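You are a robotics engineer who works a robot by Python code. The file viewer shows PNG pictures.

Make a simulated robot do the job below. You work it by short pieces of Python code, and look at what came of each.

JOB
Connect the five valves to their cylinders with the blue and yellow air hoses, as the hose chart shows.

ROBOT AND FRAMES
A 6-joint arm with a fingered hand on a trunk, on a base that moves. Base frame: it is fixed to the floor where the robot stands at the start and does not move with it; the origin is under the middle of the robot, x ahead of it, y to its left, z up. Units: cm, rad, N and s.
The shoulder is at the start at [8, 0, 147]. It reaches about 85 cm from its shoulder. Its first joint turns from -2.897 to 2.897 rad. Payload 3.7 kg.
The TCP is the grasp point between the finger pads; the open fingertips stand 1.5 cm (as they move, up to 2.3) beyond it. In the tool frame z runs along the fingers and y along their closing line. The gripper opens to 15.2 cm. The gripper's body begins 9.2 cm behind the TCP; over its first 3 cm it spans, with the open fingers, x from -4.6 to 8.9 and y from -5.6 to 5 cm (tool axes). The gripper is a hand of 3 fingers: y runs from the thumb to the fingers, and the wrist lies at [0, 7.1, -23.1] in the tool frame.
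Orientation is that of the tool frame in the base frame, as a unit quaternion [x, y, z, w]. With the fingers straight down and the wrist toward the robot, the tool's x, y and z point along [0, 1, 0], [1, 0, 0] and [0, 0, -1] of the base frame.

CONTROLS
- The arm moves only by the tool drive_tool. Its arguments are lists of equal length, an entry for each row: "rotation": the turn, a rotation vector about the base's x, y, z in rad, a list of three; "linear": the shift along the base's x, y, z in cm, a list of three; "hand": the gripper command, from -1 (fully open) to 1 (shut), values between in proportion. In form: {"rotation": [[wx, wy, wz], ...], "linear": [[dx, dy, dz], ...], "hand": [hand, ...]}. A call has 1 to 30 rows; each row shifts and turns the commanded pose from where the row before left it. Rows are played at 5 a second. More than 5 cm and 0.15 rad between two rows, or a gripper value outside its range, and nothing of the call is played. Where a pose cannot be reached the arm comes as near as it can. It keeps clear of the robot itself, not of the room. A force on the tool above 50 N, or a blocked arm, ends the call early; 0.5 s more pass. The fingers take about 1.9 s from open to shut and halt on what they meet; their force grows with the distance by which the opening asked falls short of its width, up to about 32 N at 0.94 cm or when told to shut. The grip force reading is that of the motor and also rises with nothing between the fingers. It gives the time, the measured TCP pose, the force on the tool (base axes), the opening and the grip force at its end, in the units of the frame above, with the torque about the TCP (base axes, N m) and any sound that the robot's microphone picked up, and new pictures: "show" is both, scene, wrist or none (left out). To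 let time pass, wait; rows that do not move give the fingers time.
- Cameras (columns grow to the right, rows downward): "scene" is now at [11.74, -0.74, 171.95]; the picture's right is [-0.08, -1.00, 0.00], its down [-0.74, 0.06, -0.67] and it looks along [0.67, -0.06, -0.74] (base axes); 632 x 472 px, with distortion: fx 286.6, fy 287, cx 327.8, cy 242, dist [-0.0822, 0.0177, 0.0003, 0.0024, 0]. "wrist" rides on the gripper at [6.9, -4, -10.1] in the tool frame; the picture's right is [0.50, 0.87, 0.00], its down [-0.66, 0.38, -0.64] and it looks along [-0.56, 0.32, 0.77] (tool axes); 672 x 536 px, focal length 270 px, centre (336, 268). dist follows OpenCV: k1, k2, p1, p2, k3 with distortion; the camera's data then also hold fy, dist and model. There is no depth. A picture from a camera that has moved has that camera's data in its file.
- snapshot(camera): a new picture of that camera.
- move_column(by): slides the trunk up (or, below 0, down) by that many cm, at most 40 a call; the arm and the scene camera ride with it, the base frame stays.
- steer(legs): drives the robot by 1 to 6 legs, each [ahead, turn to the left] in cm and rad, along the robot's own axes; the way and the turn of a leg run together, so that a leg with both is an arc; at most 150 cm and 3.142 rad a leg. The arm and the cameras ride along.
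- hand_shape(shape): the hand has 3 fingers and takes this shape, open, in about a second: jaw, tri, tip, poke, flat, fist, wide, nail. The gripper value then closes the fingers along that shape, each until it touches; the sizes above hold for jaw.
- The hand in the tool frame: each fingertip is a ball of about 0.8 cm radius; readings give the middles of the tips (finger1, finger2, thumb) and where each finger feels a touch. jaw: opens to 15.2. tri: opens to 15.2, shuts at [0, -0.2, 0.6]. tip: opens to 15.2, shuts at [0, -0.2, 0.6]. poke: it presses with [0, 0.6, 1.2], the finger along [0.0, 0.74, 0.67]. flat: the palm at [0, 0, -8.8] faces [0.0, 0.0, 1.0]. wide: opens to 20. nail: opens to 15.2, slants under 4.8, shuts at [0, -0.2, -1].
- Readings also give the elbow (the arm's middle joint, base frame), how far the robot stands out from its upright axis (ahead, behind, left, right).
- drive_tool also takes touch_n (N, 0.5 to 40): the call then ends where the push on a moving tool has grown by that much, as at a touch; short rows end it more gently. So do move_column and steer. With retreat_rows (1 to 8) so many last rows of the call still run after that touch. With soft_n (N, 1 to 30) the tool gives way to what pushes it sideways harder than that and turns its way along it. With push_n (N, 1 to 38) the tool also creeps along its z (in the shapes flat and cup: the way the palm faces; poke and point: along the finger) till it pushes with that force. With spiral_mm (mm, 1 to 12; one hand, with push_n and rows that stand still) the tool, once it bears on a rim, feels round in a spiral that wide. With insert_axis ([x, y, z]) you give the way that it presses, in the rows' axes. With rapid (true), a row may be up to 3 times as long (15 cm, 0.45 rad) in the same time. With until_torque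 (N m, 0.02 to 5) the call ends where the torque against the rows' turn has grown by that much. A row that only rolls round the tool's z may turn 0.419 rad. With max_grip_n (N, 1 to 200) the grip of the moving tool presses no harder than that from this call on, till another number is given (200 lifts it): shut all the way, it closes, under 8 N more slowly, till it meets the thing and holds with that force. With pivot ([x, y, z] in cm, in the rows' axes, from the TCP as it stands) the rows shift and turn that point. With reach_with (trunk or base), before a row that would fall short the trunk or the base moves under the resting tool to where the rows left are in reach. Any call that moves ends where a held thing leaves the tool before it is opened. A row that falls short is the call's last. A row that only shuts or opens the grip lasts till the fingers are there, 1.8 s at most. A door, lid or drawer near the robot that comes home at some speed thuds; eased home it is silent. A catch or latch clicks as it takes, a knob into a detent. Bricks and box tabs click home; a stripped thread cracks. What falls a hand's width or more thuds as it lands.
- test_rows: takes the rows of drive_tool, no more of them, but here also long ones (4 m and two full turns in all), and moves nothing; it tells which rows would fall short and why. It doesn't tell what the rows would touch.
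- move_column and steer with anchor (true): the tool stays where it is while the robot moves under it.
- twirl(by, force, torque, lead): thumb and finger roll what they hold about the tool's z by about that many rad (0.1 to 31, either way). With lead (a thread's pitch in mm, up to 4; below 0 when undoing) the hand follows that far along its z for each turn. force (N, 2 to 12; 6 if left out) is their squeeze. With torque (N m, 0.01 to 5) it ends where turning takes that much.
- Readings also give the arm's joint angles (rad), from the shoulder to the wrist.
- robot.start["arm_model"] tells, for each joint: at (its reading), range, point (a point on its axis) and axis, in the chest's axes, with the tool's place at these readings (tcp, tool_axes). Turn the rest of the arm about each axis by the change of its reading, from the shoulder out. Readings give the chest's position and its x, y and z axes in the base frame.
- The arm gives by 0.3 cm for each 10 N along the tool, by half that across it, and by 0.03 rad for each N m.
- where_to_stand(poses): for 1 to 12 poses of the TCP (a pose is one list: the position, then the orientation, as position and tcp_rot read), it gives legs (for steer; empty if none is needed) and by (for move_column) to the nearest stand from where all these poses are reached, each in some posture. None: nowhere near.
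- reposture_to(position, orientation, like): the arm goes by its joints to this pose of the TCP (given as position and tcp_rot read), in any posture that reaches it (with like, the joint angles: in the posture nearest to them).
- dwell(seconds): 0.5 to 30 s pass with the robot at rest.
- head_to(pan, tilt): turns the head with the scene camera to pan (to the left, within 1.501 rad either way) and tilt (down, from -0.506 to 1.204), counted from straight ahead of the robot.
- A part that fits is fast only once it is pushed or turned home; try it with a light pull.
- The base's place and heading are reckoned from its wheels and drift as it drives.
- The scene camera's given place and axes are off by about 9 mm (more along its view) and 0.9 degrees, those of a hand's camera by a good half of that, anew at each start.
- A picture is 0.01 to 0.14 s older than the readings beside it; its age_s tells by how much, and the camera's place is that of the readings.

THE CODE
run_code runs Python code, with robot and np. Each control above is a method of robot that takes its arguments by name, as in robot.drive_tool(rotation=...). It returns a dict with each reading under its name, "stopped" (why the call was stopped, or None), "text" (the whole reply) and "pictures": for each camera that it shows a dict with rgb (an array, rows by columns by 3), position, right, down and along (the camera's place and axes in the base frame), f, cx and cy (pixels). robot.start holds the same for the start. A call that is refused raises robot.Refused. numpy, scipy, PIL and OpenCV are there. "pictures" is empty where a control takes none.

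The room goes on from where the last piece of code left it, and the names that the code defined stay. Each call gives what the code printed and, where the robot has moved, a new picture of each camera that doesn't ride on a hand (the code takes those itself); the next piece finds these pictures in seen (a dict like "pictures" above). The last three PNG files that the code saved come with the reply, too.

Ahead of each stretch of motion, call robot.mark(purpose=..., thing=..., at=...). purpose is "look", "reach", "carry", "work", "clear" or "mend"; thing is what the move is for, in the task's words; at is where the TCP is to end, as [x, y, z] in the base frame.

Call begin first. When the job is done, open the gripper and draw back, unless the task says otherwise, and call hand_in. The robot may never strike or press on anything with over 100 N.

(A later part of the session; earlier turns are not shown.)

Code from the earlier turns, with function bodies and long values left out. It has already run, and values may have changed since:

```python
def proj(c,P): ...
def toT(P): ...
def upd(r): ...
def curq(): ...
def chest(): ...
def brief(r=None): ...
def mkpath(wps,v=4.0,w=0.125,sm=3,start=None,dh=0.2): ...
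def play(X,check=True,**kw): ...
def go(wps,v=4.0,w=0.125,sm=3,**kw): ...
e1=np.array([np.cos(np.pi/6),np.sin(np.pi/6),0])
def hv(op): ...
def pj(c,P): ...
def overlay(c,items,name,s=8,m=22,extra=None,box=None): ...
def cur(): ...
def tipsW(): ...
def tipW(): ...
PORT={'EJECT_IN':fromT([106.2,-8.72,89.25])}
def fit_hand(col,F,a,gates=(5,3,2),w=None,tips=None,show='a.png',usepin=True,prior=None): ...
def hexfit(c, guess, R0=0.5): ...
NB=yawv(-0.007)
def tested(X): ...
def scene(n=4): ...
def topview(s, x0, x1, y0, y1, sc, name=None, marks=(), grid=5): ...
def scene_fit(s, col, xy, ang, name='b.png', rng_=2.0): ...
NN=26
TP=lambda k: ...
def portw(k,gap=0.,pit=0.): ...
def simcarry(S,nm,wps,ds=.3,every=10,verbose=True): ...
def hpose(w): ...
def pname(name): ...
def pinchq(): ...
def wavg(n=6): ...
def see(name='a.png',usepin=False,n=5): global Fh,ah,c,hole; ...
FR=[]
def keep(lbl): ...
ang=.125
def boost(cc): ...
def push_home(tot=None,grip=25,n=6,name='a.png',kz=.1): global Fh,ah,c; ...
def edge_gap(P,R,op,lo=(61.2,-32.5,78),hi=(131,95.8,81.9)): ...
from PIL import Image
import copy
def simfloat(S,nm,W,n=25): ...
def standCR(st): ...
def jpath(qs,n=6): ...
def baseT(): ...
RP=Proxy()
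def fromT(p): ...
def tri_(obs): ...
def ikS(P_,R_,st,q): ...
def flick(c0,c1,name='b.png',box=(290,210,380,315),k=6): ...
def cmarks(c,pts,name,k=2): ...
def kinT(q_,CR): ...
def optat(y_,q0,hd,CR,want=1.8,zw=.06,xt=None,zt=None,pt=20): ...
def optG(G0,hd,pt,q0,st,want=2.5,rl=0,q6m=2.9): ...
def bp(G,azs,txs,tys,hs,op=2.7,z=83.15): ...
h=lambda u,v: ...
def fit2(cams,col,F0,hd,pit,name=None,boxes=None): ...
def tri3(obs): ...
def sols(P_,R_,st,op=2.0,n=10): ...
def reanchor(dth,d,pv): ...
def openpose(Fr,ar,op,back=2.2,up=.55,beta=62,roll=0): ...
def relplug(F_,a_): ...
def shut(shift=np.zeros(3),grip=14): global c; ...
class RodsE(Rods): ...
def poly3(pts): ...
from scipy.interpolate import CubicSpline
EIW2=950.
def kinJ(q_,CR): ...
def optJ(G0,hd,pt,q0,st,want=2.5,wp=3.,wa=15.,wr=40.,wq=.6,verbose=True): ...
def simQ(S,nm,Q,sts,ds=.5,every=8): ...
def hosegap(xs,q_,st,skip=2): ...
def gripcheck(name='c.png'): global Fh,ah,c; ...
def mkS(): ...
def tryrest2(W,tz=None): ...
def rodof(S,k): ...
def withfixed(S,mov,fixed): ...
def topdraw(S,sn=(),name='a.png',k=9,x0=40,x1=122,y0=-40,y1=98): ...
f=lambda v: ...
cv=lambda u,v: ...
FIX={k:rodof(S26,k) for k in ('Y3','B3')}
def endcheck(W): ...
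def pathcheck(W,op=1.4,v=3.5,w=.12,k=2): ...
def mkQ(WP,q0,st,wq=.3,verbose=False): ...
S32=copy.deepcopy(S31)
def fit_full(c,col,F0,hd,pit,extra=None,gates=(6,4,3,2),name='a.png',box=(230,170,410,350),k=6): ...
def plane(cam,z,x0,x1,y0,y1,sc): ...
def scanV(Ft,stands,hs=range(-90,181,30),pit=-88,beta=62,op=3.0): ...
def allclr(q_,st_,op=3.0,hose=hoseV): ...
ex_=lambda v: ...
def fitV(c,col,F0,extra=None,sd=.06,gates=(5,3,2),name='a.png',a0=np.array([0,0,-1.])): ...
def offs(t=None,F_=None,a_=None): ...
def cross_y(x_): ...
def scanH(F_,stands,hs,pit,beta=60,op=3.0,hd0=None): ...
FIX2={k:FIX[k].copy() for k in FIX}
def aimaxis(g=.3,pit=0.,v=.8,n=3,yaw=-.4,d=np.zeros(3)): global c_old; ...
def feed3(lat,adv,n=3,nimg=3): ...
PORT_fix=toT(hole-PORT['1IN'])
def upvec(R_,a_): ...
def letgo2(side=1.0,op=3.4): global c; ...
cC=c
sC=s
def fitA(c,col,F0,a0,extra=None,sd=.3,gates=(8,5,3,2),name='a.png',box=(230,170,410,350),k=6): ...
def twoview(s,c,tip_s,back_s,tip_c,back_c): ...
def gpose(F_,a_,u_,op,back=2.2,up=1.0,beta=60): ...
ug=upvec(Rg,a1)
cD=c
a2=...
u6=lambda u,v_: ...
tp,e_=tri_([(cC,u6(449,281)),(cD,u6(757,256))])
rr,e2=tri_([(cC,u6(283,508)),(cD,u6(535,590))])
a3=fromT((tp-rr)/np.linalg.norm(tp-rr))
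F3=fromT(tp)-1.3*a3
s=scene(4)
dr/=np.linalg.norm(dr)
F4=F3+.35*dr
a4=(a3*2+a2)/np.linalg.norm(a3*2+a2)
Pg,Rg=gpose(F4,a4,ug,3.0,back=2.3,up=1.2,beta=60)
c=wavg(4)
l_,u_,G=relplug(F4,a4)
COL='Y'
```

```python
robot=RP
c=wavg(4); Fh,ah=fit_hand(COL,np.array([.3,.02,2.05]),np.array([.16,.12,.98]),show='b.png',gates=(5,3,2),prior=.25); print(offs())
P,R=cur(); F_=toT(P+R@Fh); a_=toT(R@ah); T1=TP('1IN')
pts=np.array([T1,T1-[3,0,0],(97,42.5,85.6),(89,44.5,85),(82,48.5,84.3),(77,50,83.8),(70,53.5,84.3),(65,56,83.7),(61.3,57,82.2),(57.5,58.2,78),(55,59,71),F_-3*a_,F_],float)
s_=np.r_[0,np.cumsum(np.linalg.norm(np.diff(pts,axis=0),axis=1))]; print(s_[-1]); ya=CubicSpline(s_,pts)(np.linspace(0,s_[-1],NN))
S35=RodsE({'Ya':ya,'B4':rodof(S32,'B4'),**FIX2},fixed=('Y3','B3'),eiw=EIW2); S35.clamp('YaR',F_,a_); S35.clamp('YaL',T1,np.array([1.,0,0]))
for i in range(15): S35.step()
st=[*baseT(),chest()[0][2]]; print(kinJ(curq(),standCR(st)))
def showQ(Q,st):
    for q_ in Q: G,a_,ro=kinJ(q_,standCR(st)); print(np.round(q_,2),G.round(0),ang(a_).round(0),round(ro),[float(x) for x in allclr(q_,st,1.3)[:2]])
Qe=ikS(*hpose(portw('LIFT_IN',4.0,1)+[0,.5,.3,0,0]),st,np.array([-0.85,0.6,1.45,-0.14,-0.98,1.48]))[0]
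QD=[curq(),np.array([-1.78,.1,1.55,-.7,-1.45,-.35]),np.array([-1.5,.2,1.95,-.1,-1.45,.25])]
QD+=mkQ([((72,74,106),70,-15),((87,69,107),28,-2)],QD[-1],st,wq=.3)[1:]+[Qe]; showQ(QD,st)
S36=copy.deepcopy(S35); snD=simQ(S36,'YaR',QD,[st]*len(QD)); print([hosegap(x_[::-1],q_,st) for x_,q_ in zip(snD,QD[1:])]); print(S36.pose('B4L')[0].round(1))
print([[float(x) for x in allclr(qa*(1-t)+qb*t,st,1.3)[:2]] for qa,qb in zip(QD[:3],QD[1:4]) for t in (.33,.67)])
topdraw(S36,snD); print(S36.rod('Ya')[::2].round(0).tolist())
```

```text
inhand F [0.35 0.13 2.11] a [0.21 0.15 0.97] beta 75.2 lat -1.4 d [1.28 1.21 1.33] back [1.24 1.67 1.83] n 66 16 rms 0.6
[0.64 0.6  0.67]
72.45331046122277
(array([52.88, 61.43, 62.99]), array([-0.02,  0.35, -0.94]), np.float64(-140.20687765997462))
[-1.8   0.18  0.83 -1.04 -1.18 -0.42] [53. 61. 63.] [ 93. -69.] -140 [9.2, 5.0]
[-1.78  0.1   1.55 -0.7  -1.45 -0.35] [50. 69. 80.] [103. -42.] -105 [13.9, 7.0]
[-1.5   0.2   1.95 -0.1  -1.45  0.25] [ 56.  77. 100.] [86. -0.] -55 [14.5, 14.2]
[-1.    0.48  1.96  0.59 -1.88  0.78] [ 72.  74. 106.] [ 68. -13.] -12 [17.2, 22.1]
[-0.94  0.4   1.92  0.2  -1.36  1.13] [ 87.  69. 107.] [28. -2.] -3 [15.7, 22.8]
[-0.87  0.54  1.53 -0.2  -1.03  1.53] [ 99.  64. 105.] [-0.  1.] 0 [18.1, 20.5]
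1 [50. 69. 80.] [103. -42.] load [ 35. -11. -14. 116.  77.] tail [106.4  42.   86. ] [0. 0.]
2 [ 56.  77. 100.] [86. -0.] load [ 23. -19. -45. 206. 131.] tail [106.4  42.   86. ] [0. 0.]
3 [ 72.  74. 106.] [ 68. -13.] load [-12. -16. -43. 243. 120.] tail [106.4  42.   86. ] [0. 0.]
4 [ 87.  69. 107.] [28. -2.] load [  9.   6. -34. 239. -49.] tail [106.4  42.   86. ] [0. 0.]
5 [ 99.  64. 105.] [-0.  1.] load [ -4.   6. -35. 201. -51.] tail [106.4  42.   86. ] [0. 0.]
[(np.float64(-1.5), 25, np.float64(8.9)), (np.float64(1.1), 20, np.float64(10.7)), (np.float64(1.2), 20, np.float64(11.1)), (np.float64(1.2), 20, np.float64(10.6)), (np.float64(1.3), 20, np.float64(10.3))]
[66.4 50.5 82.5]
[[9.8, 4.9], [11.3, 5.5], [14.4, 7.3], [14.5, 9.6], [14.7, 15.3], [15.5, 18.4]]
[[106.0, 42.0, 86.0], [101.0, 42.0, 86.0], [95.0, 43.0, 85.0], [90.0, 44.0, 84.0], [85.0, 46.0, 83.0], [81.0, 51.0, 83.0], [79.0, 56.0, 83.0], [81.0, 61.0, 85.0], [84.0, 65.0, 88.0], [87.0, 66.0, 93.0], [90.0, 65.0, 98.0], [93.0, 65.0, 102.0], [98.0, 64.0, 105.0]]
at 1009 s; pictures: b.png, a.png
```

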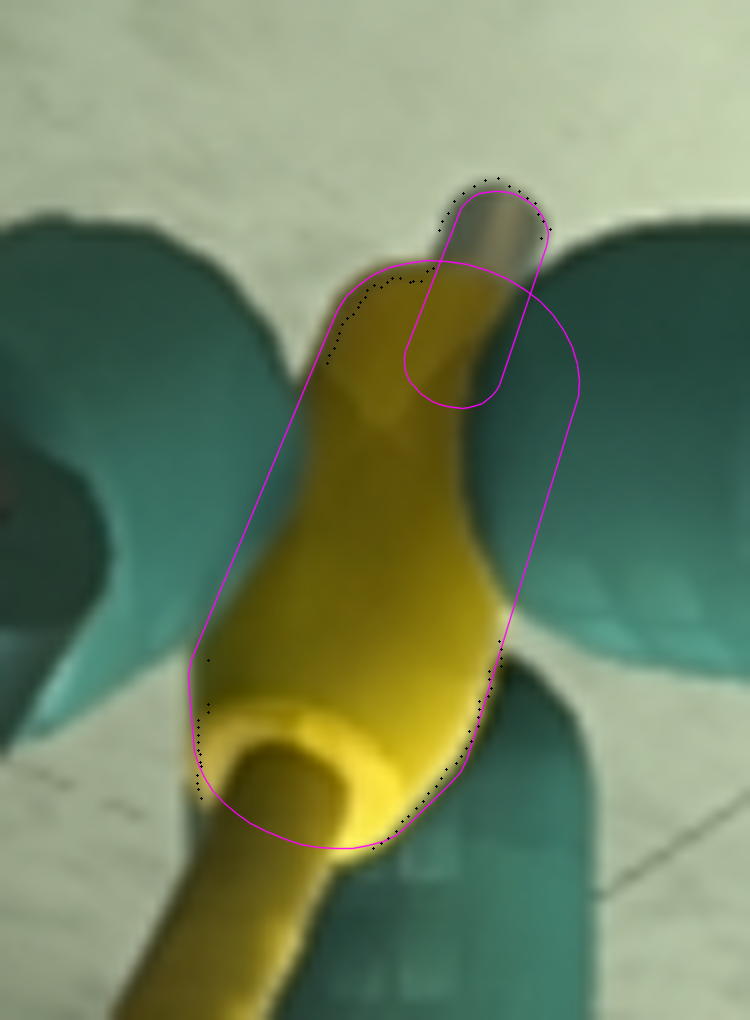

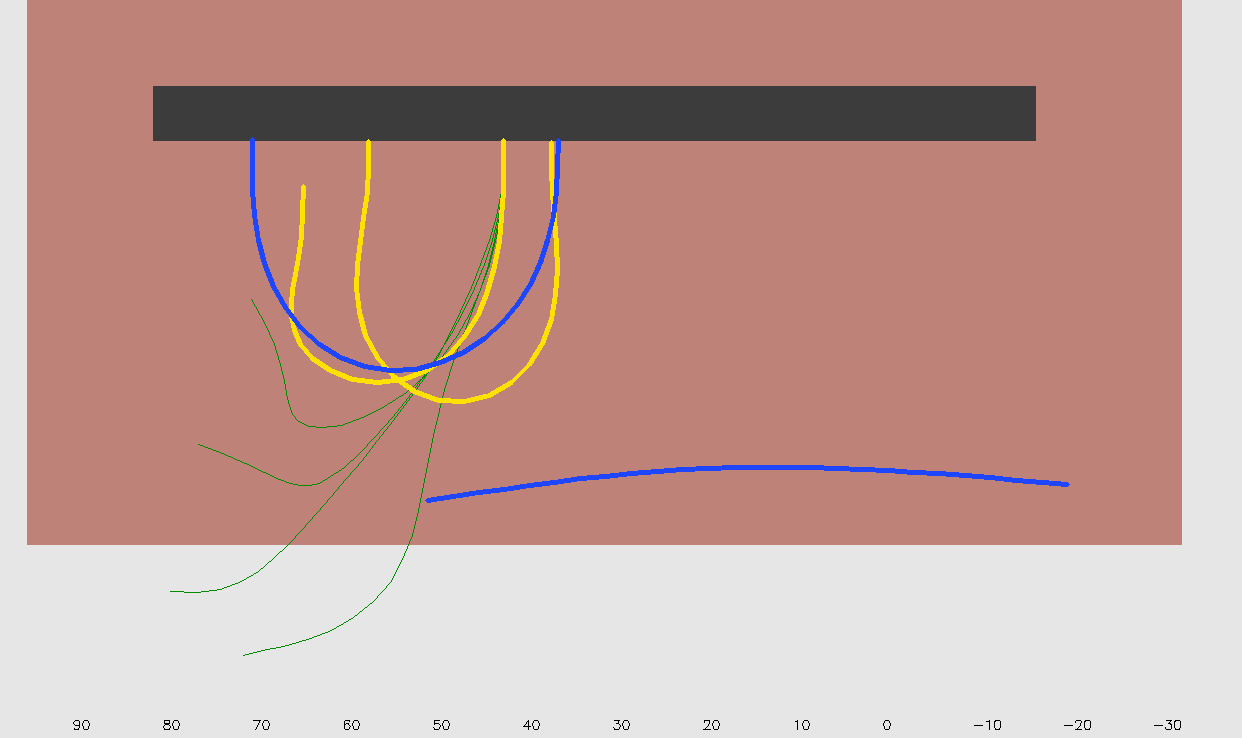

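```python
robot=RP
QD=[curq(),np.array([-1.78,.1,1.55,-.7,-1.45,.15]),np.array([-1.5,.22,1.95,-.1,-1.42,.75]),np.array([-1.18,.36,1.92,.1,-1.38,1.0]),np.array([-.95,.42,1.85,.05,-1.25,1.25]),Qe]; showQ(QD,st)
S36=copy.deepcopy(S35); snD=simQ(S36,'YaR',QD,[st]*len(QD)); print([hosegap(x_[::-1],q_,st) for x_,q_ in zip(snD,QD[1:])]); print(S36.pose('B4L')[0].round(1))
ok=min(min(allclr(qa*(1-t)+qb*t,st,1.3)[:2]) for qa,qb in zip(QD[:3],QD[1:4]) for t in (.2,.4,.6,.8)); print(ok)
if ok>3.5:
    CURP='LIFT_IN'; hole=PORT[CURP].copy()
    J=jpath(QD); X=mkpath([(P_,R_,None,3.8 if i<24 else 2.5) for i,(P_,R_) in enumerate(J)],w=.125); print(len(X)); tested(X)
    robot.mark(purpose="carry",thing=pname(CURP),at=hpose(portw(CURP,-1.3))[0].tolist())
    c_old=c; r=play(X); brief(); gripcheck(); print(offs()); s=scene(3); Image.fromarray(s['rgb']).resize((1264,944),Image.LANCZOS).save('b.png'); cmarks(c,[TP(k) for k in PORT],'a.png')
```

```text
[-1.8   0.18  0.83 -1.04 -1.18 -0.42] [53. 61. 63.] [ 93. -69.] -140 [9.2, 5.0]
[-1.78  0.1   1.55 -0.7  -1.45  0.15] [53. 71. 83.] [ 86. -25.] -95 [13.9, 5.9]
[-1.5   0.22  1.95 -0.1  -1.42  0.75] [ 60.  76. 100.] [65.  1.] -35 [14.7, 14.7]
[-1.18  0.36  1.92  0.1  -1.38  1.  ] [ 76.  75. 105.] [43.  1.] -14 [15.1, 20.0]
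[-0.95  0.42  1.85  0.05 -1.25  1.25] [ 90.  68. 107.] [20.  0.] -2 [16.0, 22.5]
[-0.87  0.54  1.53 -0.2  -1.03  1.53] [ 99.  64. 105.] [-0.  1.] 0 [18.1, 20.5]
1 [53. 71. 83.] [ 86. -25.] load [ 34.  11. -18. 108.  77.] tail [106.4  42.   86. ] [0. 0.]
2 [ 60.  76. 100.] [65.  1.] load [ 17. -17. -43. 217. 132.] tail [106.4  42.   86. ] [0. 0.]
3 [ 76.  75. 105.] [43.  1.] load [ -6. -15. -42. 223. 125.] tail [106.4  42.   86. ] [0. 0.]
4 [ 90.  68. 107.] [20.  0.] load [ -2.   5. -38. 222. -34.] tail [106.4  42.   86. ] [0. 0.]
5 [ 99.  64. 105.] [-0.  1.] load [ -5.   5. -36. 203. -34.] tail [106.4  42.   86. ] [0. 0.]
[(np.float64(-1.1), 25, np.float64(8.7)), (np.float64(1.3), 20, np.float64(10.7)), (np.float64(1.3), 20, np.float64(10.6)), (np.float64(1.3), 20, np.float64(10.5)), (np.float64(1.3), 20, np.float64(10.2))]
[66.3 50.4 82.5]
4.5
36
t 1016.8 stop None P [111.55, 39.333, 104.86] F [-0.1, 0.1, 0.0] w 1.06 ff 14.2 q [-0.867, 0.536, 0.0, 1.532, -0.199, -1.028, 1.52] chest z 131.92
   fingertips [[1.14, 0.61, 0.58], [-1.01, 0.54, 0.61], [-0.07, -1.45, 0.55]]
   touch [[0.74, 0.31, 0.68], [-0.48, 0.3, 0.47], [0.07, -0.79, 0.53]]
   joints allow a turn about the tool's z of [0.873, -5.061]
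inhand F [0.4  0.03 2.04] a [0.2  0.1  0.98] beta 77.2 lat 0.4 d [1.23 1.29 1.32] back [1.22 1.61 1.7 ] n 62 18 rms 0.45
d23 2.2 offset(touch) 0.4 offset(fit) 0.71 top 1.29 True
[0.71 0.52 0.69]
at 1017 s; pictures: scene, c.png, b.png, a.png
```

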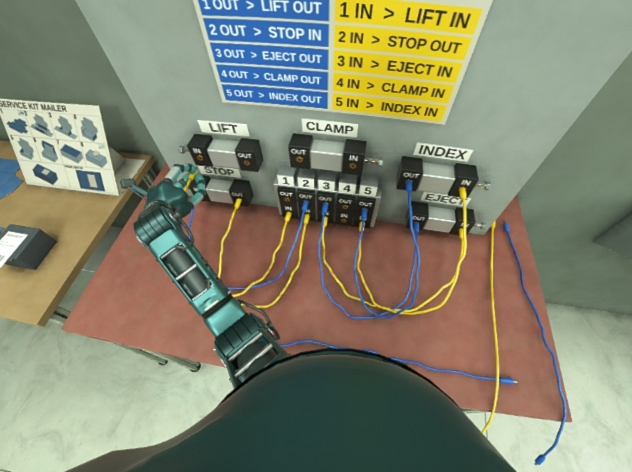

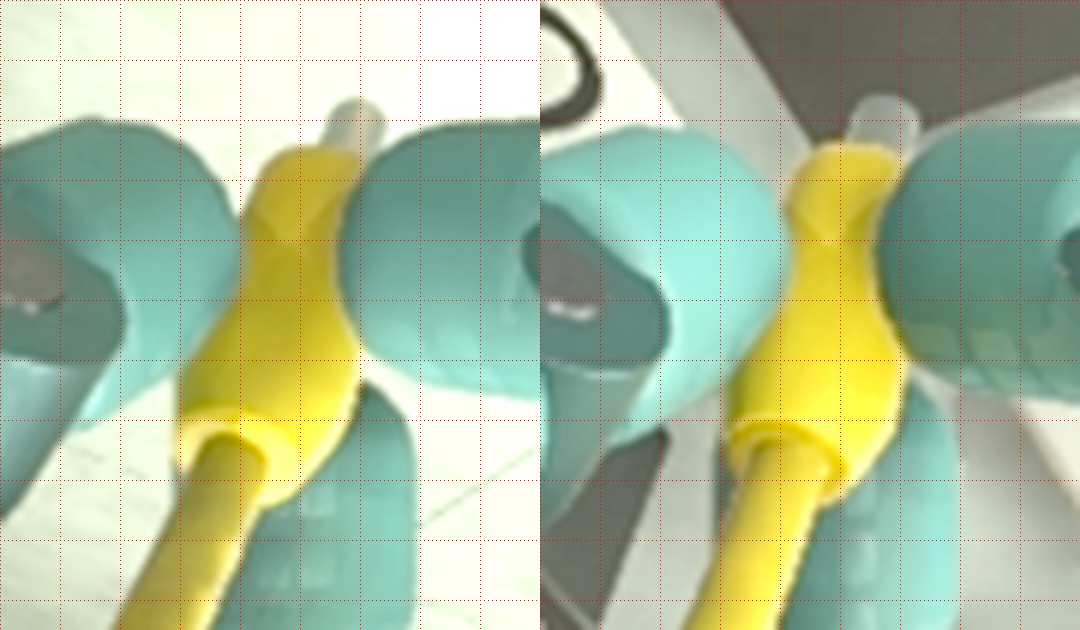

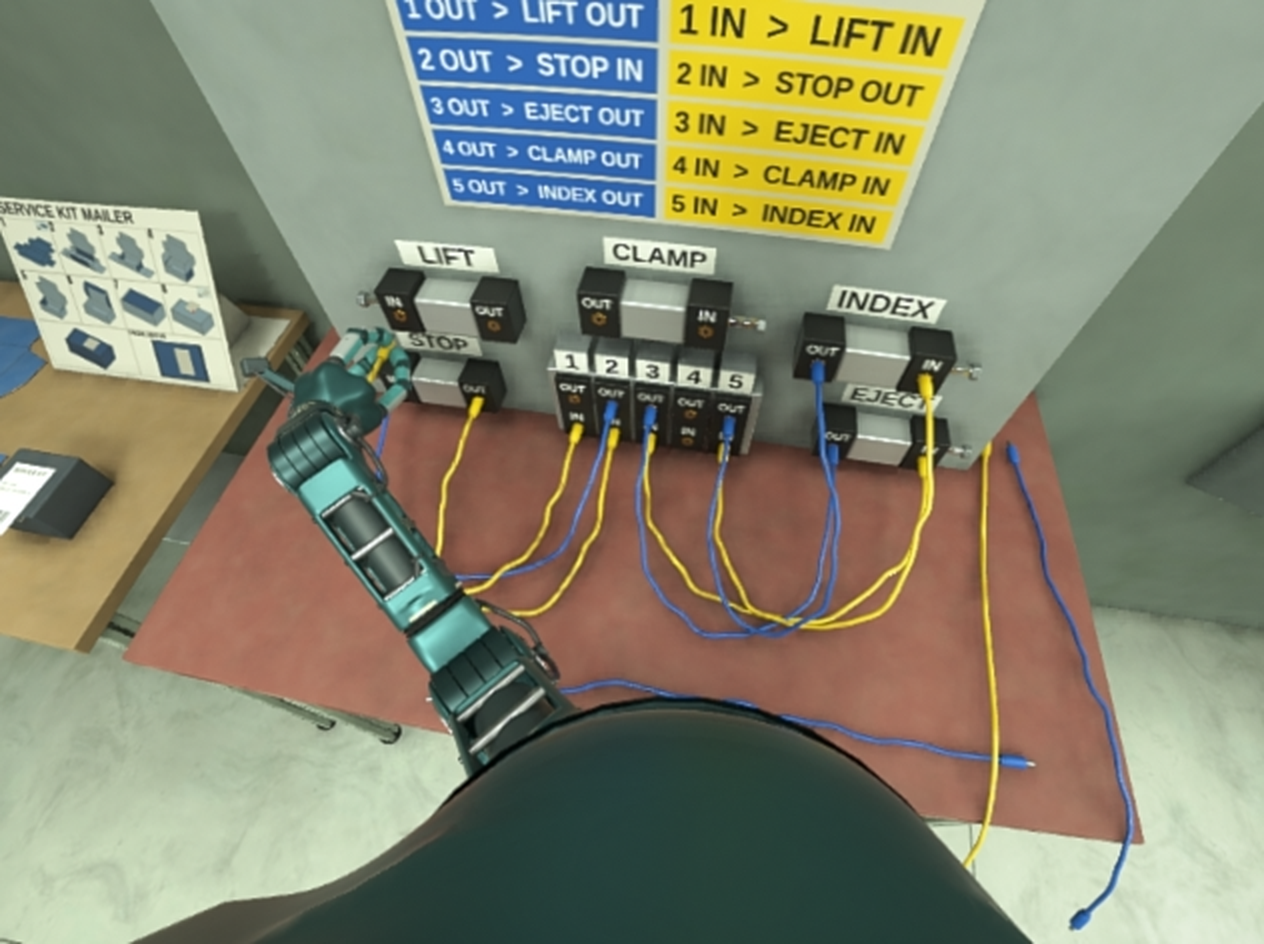

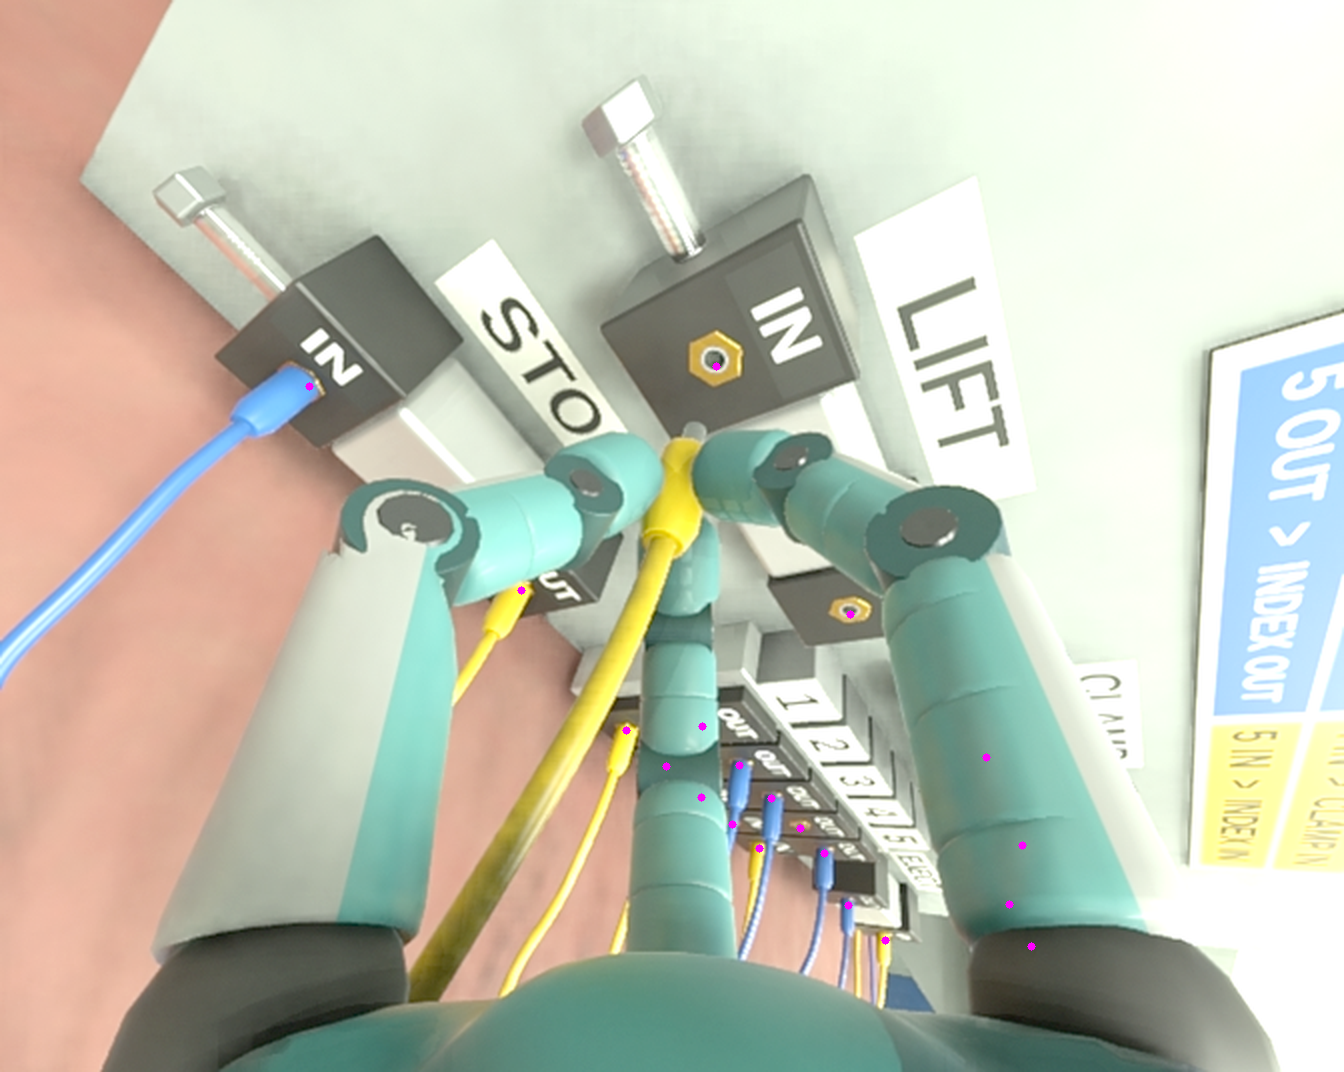

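```python
robot=RP
for dx in (-.6,-.3,0,.3): print(dx,[toT(hexfit(c,PORT[k]+dx*NB,.7)-PORT[k]).round(2) for k in ('LIFT_IN','LIFT_OUT')])
hole=hexfit(c,PORT['LIFT_IN']-.15*NB,.7); cH=c; uvH=pj(c,hole)[0]; print(toT(hole))
aimaxis(.7,0,v=1.2)
print(tri_([(cH,uvH),(c,pj(c,hole)[0])]))
for dx in (-.6,-.3,0,.3): print(dx,[toT(hexfit(c,PORT[k]+dx*NB,.7)-PORT[k]).round(2) for k in ('LIFT_IN','LIFT_OUT')])
```

```text
-0.6 [array([-0.6 ,  0.42,  0.3 ]), array([-0.59,  0.78,  0.26])]
-0.3 [array([-0.3 ,  0.3 ,  0.18]), array([-0.3 ,  0.66,  0.18])]
0 [array([0.  , 0.2 , 0.06]), array([0.  , 0.3 , 0.06])]
0.3 [array([ 0.3 ,  0.08, -0.06]), array([ 0.3 , -0.06, -0.06])]
[106.43  64.05 104.69]
t 1017.9 stop None P [114.332, 38.956, 104.78] F [0.1, 0.8, 0.0] w 1.06 ff 13.7 q [-0.836, 0.595, 0.0, 1.408, -0.209, -0.956, 1.518] chest z 131.92
   fingertips [[1.14, 0.61, 0.58], [-1.01, 0.54, 0.61], [-0.07, -1.45, 0.55]]
   touch [[0.71, 0.27, 0.69], [-0.51, 0.27, 0.53], [0.15, -0.8, 0.47]]
   joints allow a turn about the tool's z of [0.698, -2.094]
inhand F [0.35 0.   2.03] a [0.17 0.1  0.98] beta 78.8 lat 0.1 d [1.25 1.3  1.31] back [1.24 1.58 1.67] n 56 0 rms 0.3
t 1017.9 hole [106.43  64.11 104.73] px [349.93 205.46] tip-hole [-0.69 -0.06 -0.12] px [-3.48  8.86] axis [ 1.   -0.01 -0.03] F [-0.09  0.8   0.  ]
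d23 2.2 offset(touch) 0.41 offset(fit) 0.7 top 1.29 True
[0.7  0.51 0.71]
(array([106.95,  63.85, 104.49]), [np.float64(0.0), np.float64(0.0)])
-0.6 [array([-0.6 ,  0.52,  0.36]), array([-0.59,  0.78,  0.28])]
-0.3 [array([-0.3 ,  0.38,  0.22]), array([-0.29,  0.78,  0.24])]
0 [array([0.  , 0.24, 0.1 ]), array([0. , 0.4, 0.1])]
0.3 [array([ 0.3 ,  0.1 , -0.04]), array([ 0.3 , -0.04, -0.02])]
at 1018 s; pictures: scene, a.png
```

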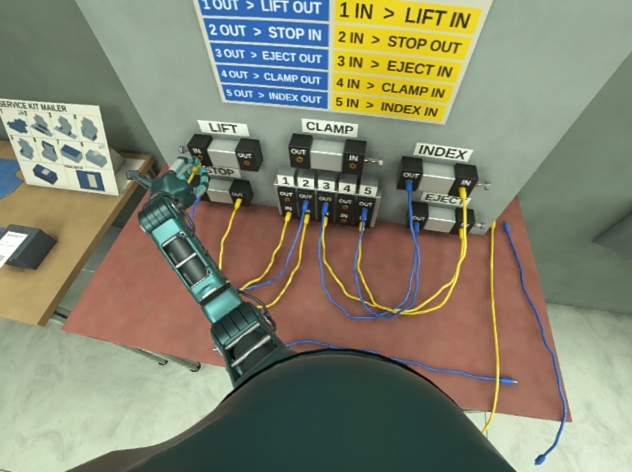

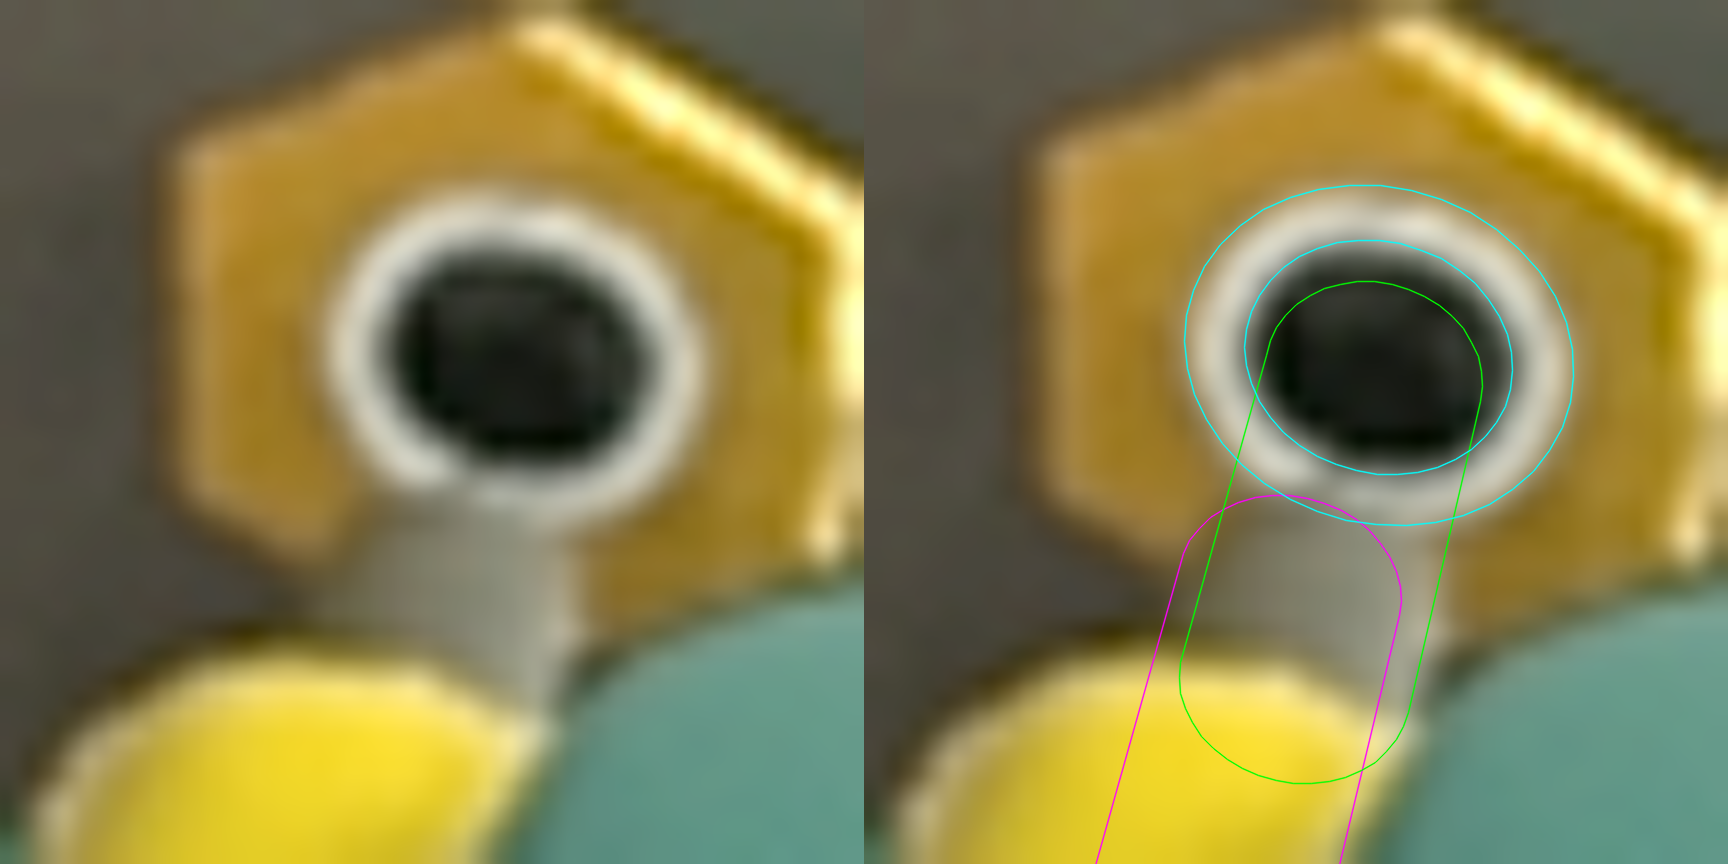

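```python
robot=RP
hole=hexfit(c,PORT['LIFT_IN']+.18*NB,.5); print(toT(hole),toT(tipW()-hole))
robot.mark(purpose="work",thing="insert: "+pname(CURP),at=(cur()[0]+2.3*NB).tolist())
feed3((-.06,-.06),1.05,n=3)
```

```text
[106.76  63.95 104.59] [-1.02  0.1   0.02]
t 1019.2 stop None P [114.732, 38.888, 104.92] F [-7.61, 1.46, -1.4] w 1.15 ff 14.1 q [-0.829, 0.614, 0.0, 1.372, -0.209, -0.941, 1.524] chest z 131.92
   fingertips [[1.14, 0.61, 0.58], [-1.08, 0.53, 0.46], [0.04, -1.32, 0.51]]
   touch [[0.77, 0.27, 0.73], [-0.46, 0.24, 0.49], [0.08, -0.81, 0.6]]
   joints allow a turn about the tool's z of [0.698, -2.094]
inhand F [0.24 0.05 2.07] a [0.16 0.1  0.98] beta 79.1 lat -0.0 d [1.32 1.23 1.22] back [1.27 1.76 1.7 ] n 60 0 rms 0.39
t 1019.2 hole [106.76  63.91 104.65] px [349.4  212.11] tip-hole [-0.51  0.12 -0.04] px [-3.26  3.95] axis [ 1.   -0.02 -0.03] F [-7.74 -0.31 -1.4 ]
d23 2.16 offset(touch) 0.32 offset(fit) 0.57 top 1.29 True
[0.57 0.65 0.66]
at 1019 s; pictures: scene, a.png
```

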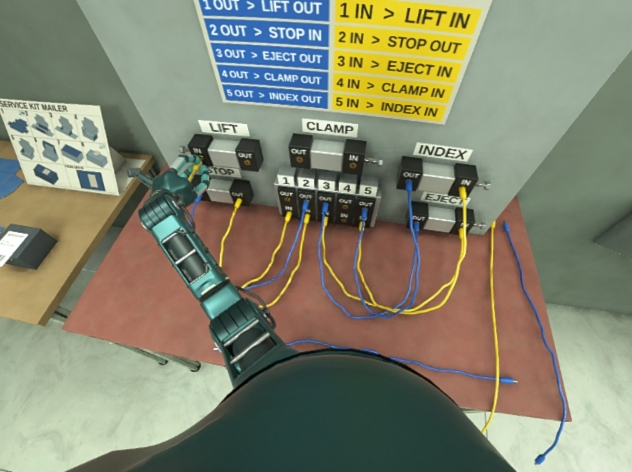

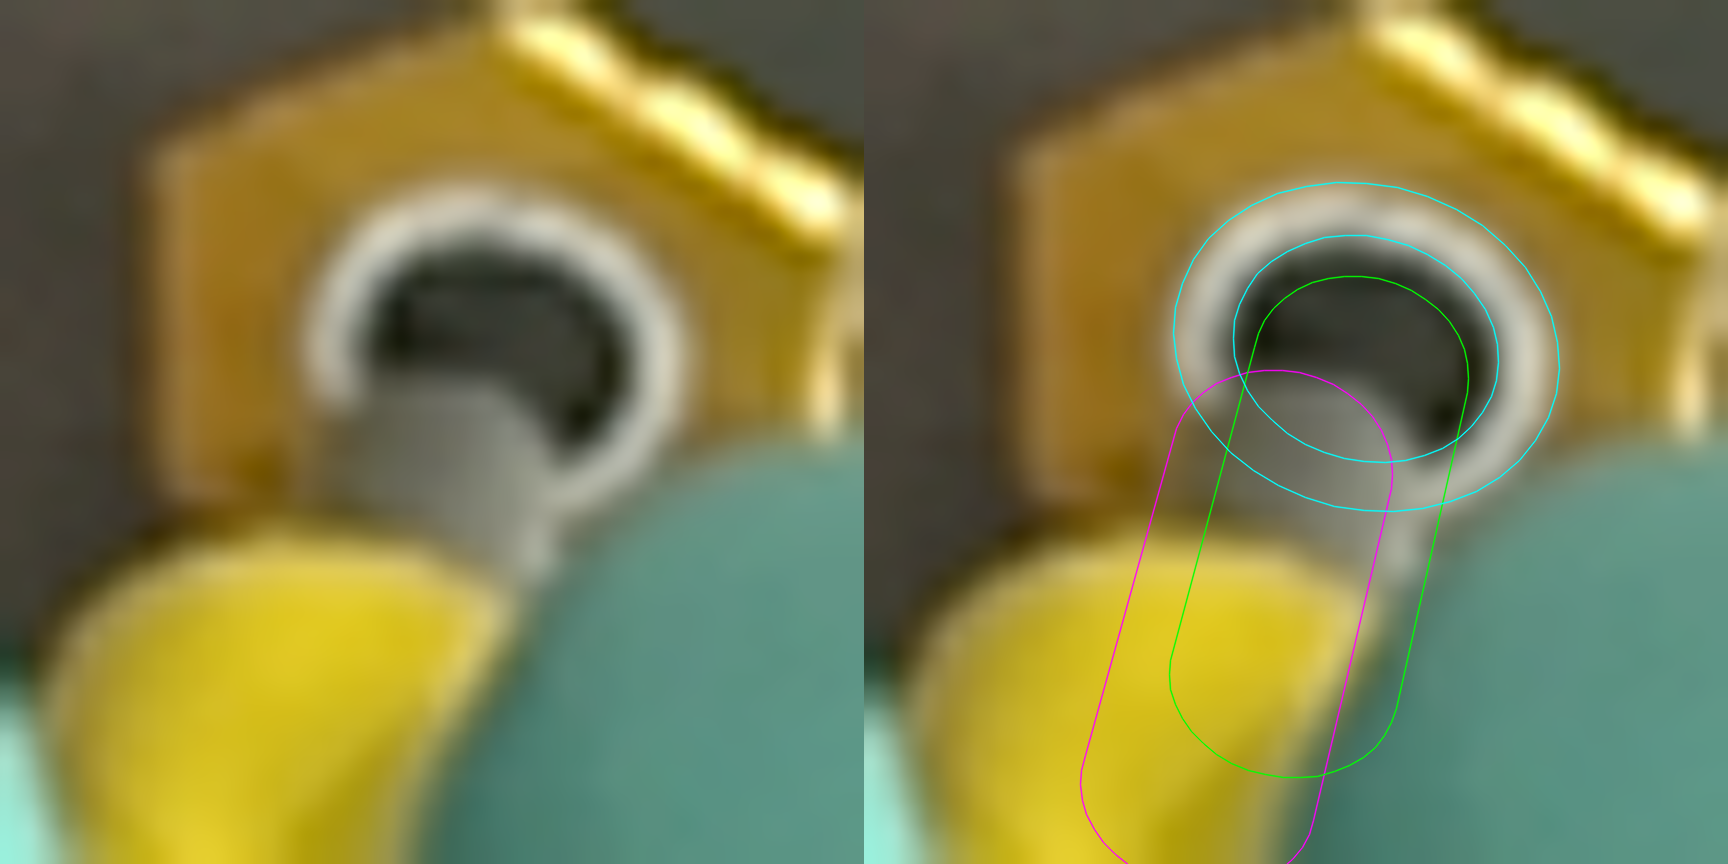

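```python
robot=RP
hole=hexfit(c,hole-.51*NB+fromT([0,.23,.23]),.3); print(toT(hole),toT(tipW()-hole))
lin=[(-.32*NB).tolist()]*2+[fromT([0,.14,.2]).tolist()]+[(.2*NB).tolist()]*3
r=upd(robot.drive_tool(rotation=[[0,0,0]]*6,linear=lin,hand=[1.]*6)); brief(); see('a.png',n=3); pinchq(); print(offs()); keep('in')
```

```text
[106.25  64.16 104.88] [-0.   -0.13 -0.27]
t 1020.9 stop None P [115.251, 39.03, 105.16] F [-3.21, 1.48, -0.4] w 1.14 ff 13.6 q [-0.827, 0.623, 0.0, 1.367, -0.209, -0.941, 1.522] chest z 131.97
   fingertips [[1.14, 0.61, 0.58], [-1.02, 0.59, 0.55], [0.04, -1.32, 0.51]]
   touch [[0.64, 0.32, 0.64], [-0.56, 0.29, 0.52], [0.1, -0.75, 0.53]]
   joints allow a turn about the tool's z of [0.698, -2.094]
inhand F [0.24 0.02 2.09] a [0.16 0.08 0.98] beta 79.7 lat 0.7 d [1.33 1.22 1.21] back [1.3  1.68 1.69] n 57 0 rms 0.36
t 1020.9 hole [106.25  64.22 104.94] px [345.64 218.31] tip-hole [ 0.36 -0.03 -0.12] px [-0.5  -2.83] axis [ 1.   -0.   -0.04] F [-3.46  0.71 -0.4 ]
d23 2.18 offset(touch) 0.29 offset(fit) 0.53 top 1.29 True
[0.53 0.64 0.7 ]
at 1021 s; pictures: scene, a.png
```

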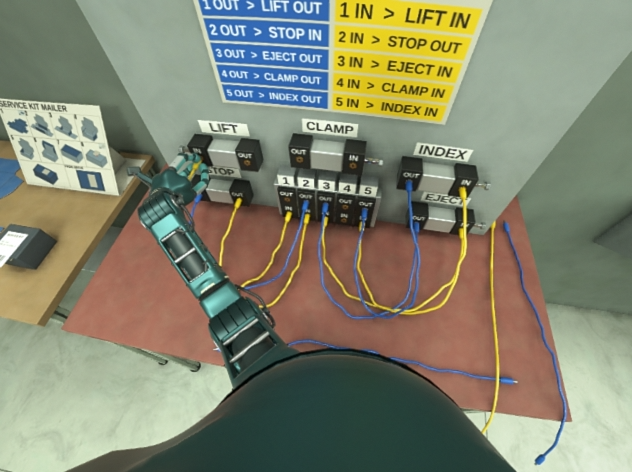

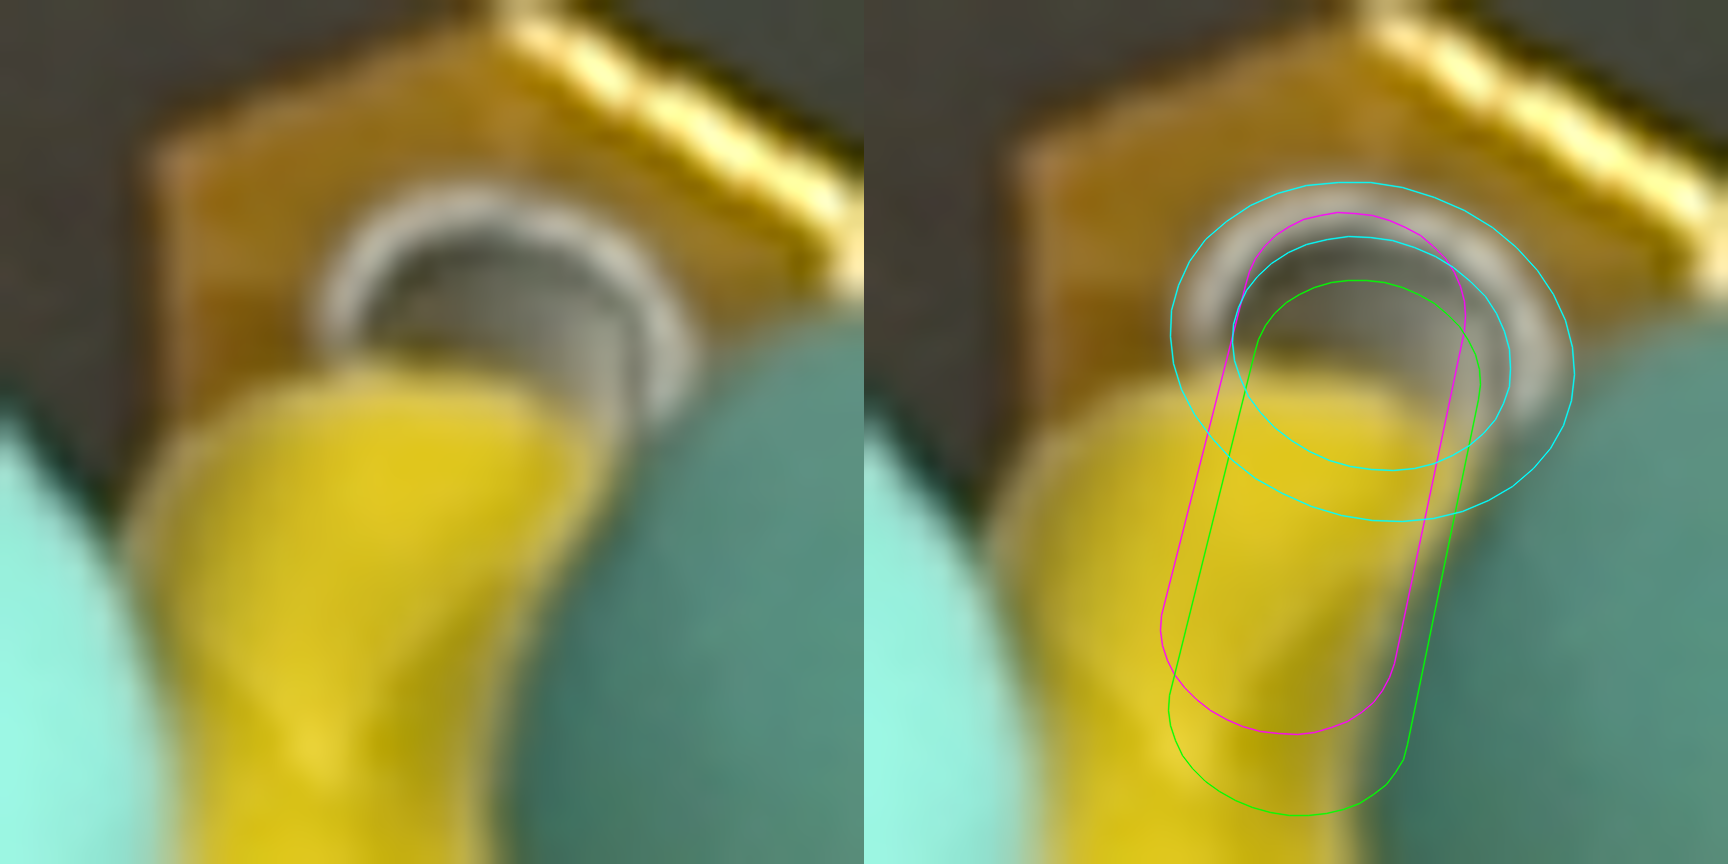

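```python
robot=RP
c_old=c
push_home(tot=1.85,grip=24,kz=-.04); pinchq(); print(offs()); flick(c_old,c,'c.png',box=(290,180,380,300))
```

```text
travel 1.85
t 1023.2 stop None P [116.172, 38.815, 105.1] F [-16.51, 2.12, -1.4] w 1.22 ff 24.4 q [-0.808, 0.654, 0.0, 1.304, -0.19, -0.911, 1.506] chest z 131.98
   mean force [-16.24, 1.93, -0.99]
   fingertips [[0.95, 0.64, 0.56], [-0.9, 0.49, 0.51], [0.04, -1.32, 0.51]]
   touch [[0.63, 0.29, 0.6], [-0.49, 0.27, 0.47], [0.0, -0.82, 0.38]]
   joints allow a turn about the tool's z of [0.698, -1.745]
   heard snap
inhand F [ 0.19 -0.09  1.88] a [0.1  0.06 0.99] beta 83.3 lat 0.1 d [1.2  1.15 1.15] back [1.19 1.44 1.44] n 47 0 rms 0.36
tip-hole [ 1.16  0.12 -0.24] axis [ 0.99 -0.01 -0.11] F [-16.25  -1.82  -0.99] HEARD snap
t 1024.9 stop None P [116.133, 38.744, 105.15] F [7.0, 0.33, 2.0] w 1.15 ff 24.1 q [-0.817, 0.637, 0.0, 1.335, -0.206, -0.916, 1.517] chest z 131.92
   mean force [6.5, 1.01, 2.16]
   fingertips [[1.03, 0.61, 0.5], [-0.92, 0.46, 0.59], [0.04, -1.32, 0.51]]
   touch [[0.67, 0.25, 0.59], [-0.44, 0.37, 0.46], [0.04, -0.82, 0.39]]
   joints allow a turn about the tool's z of [0.698, -1.92]
pull [6.1  2.47 2.16] moved [-0.12 -0.1  -0.06]
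d23 2.02 offset(touch) 0.32 offset(fit) 0.55 top 1.2 True
[0.55 0.52 0.7 ]
at 1025 s; pictures: scene, a.png, c.png
```

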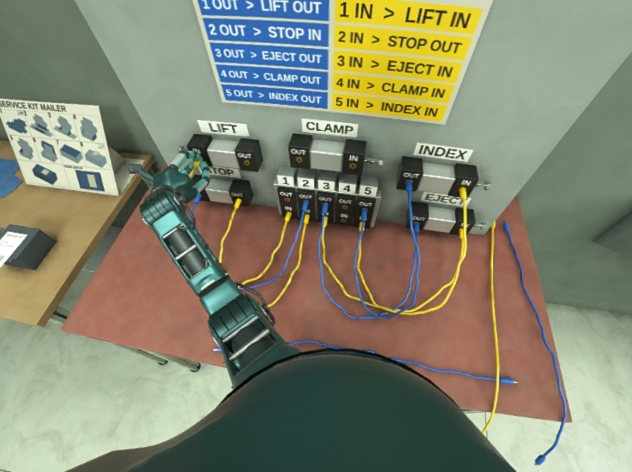

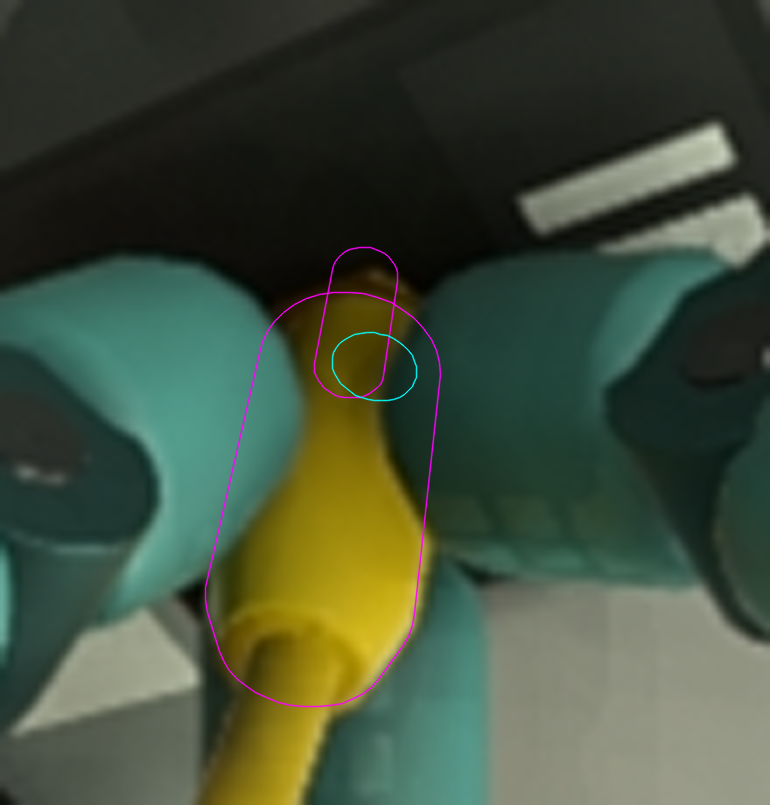

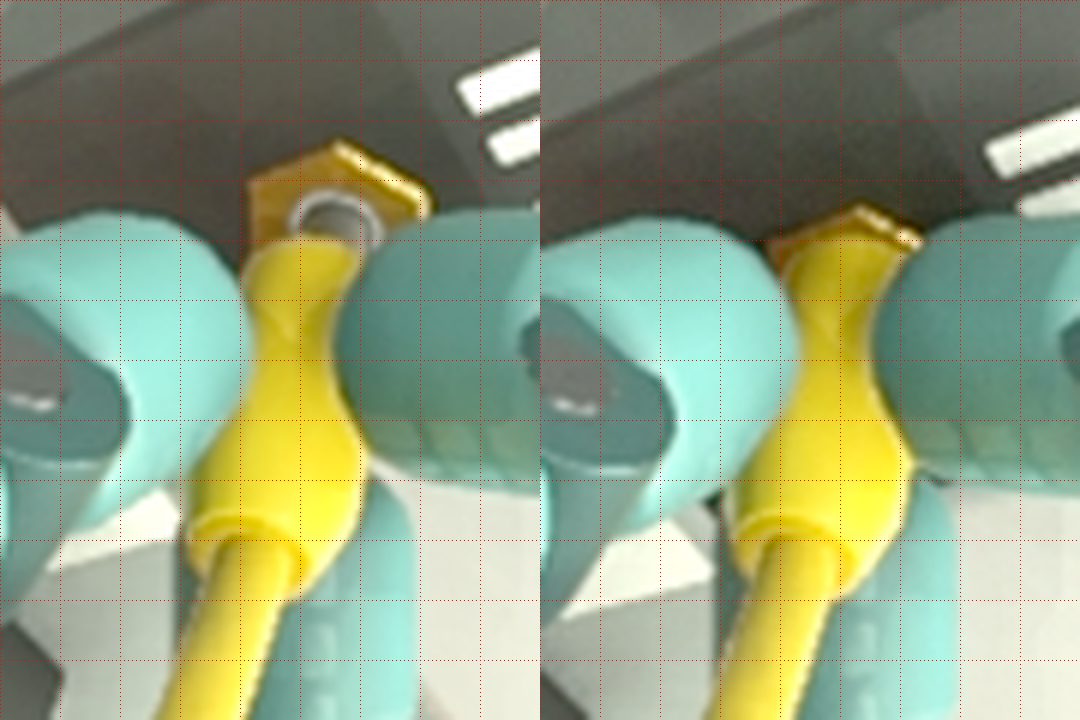

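```python
robot=RP
OFFS={'1IN':PORT_fix,'LIFT_IN':toT(hole-PORT['LIFT_IN'])}; print(OFFS)
Fb,ab=scene_fit(sC,'B',(65,50.5),102,name='b.png')
topview(sC,55,112,-38,98,10,'c.png')
b4=poly3([toT(Fb),toT(Fb-3*ab),(67.3,40),(69.3,32),(70.8,28.5),(70.8,20),(70,12),(69,3),(68.6,-10),(68.3,-20)]); print(b4[-1])
yaF=S36.rod('Ya').copy(); Sx=copy.deepcopy(S36); plug_in_=simcarry(Sx,'YaR',[portw('LIFT_IN',-1.3)],verbose=False); yaF=Sx.rod('Ya').copy()
FIX3={**FIX,'Ya':yaF}
S37=RodsE({'B4':b4,**FIX3},fixed=tuple(FIX3),eiw=EIW2)
for i in range(10): S37.step()
Fh,ah=np.array([0.6,0.3,1.9]),np.cos(np.radians(50))*e1+np.sin(np.radians(50))*np.array([0,0,1.])
for f_ in FR:
    if f_['lbl']=='picked': pass
Fh,ah=FR[82]['Fh'].copy(),FR[82]['ah'].copy(); print(Fh,ah)
C={'a':[[68,56,83.6,85,0],[74,66,83.6,75,0],[76,74,83.6,90,0],[68,79,83.6,120,-3],[61,78,83.2,132,-8],[58.8,77.5,82.3,132,-10]],
   'b':[[68,56,83.6,85,0],[73,63,83.6,75,0],[80,72,83.6,75,0],[78,78,83.6,100,0],[68,80,83.6,125,-3],[61,77,83.2,135,-8],[58.8,76,82.3,135,-10]],
   'c':[[69,54,83.6,80,0],[74,60,83.6,75,0],[74,66,83.6,95,0],[67,69,83.6,120,-3],[61,68,83.2,130,-8],[58.8,67,82.3,130,-10]]}
sn=[]
for k,W in C.items():
    print(k); S_,F1,a1=simfloat(S37,'B4L',W,n=30); print(S_.rod('B4')[:14:2].round(1).tolist(),S_.pose('B4R')[0].round(1)); sn.append(S_.rod('B4').copy())
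    Pp,Rp=hpose(np.array(W[-1],float)); print(edge_gap(Pp,Rp,2.5),sols(Pp,Rp,st))
topdraw(S37,sn)
```

```text
{'1IN': array([-0.38, -0.1 ,  0.16]), 'LIFT_IN': array([-0.33,  0.43,  0.37])}
scene plug [64.95 50.67] 105.4 cost 0.021
[ 68.31 -19.7   82.25]
[0.33 0.21 1.98] [0.53 0.35 0.77]
a
held [57.5 79.  82. ] [132. -10.] load [-12.   4. -24.  76. -37.] free [57.6 78.9 79.2] [120. -24.]
[[57.6, 78.9, 79.2], [60.3, 74.4, 81.5], [63.1, 69.6, 82.5], [65.9, 64.6, 82.4], [68.3, 59.4, 82.2], [70.1, 54.0, 82.2], [71.2, 48.4, 82.2]] [69.  11.4 82.5]
(np.float64(-0.45), 10) []
b
held [57.4 77.4 82. ] [135. -10.] load [ -1.  -2. -22.  72.   4.] free [57.9 78.  81.1] [131. -12.]
[[57.9, 78.0, 81.1], [61.5, 73.8, 82.2], [65.2, 69.4, 82.3], [68.6, 64.8, 82.2], [71.4, 59.8, 82.2], [73.1, 54.4, 82.2], [73.9, 48.7, 82.2]] [69.  12.  82.5]
(np.float64(-0.44), 10) []
c
held [57.5 68.5 82. ] [130. -10.] load [ -1.  -1. -22.  72. -11.] free [57.7 68.6 79.5] [121. -22.]
[[57.7, 68.6, 79.5], [60.4, 64.1, 81.6], [63.3, 59.2, 82.5], [66.1, 54.3, 82.3], [68.4, 49.1, 82.2], [70.1, 43.6, 82.2], [70.9, 38.0, 82.2]] [68.8  0.9 82.5]
(np.float64(-0.45), 10) []
at 1025 s; pictures: b.png, c.png, a.png
```

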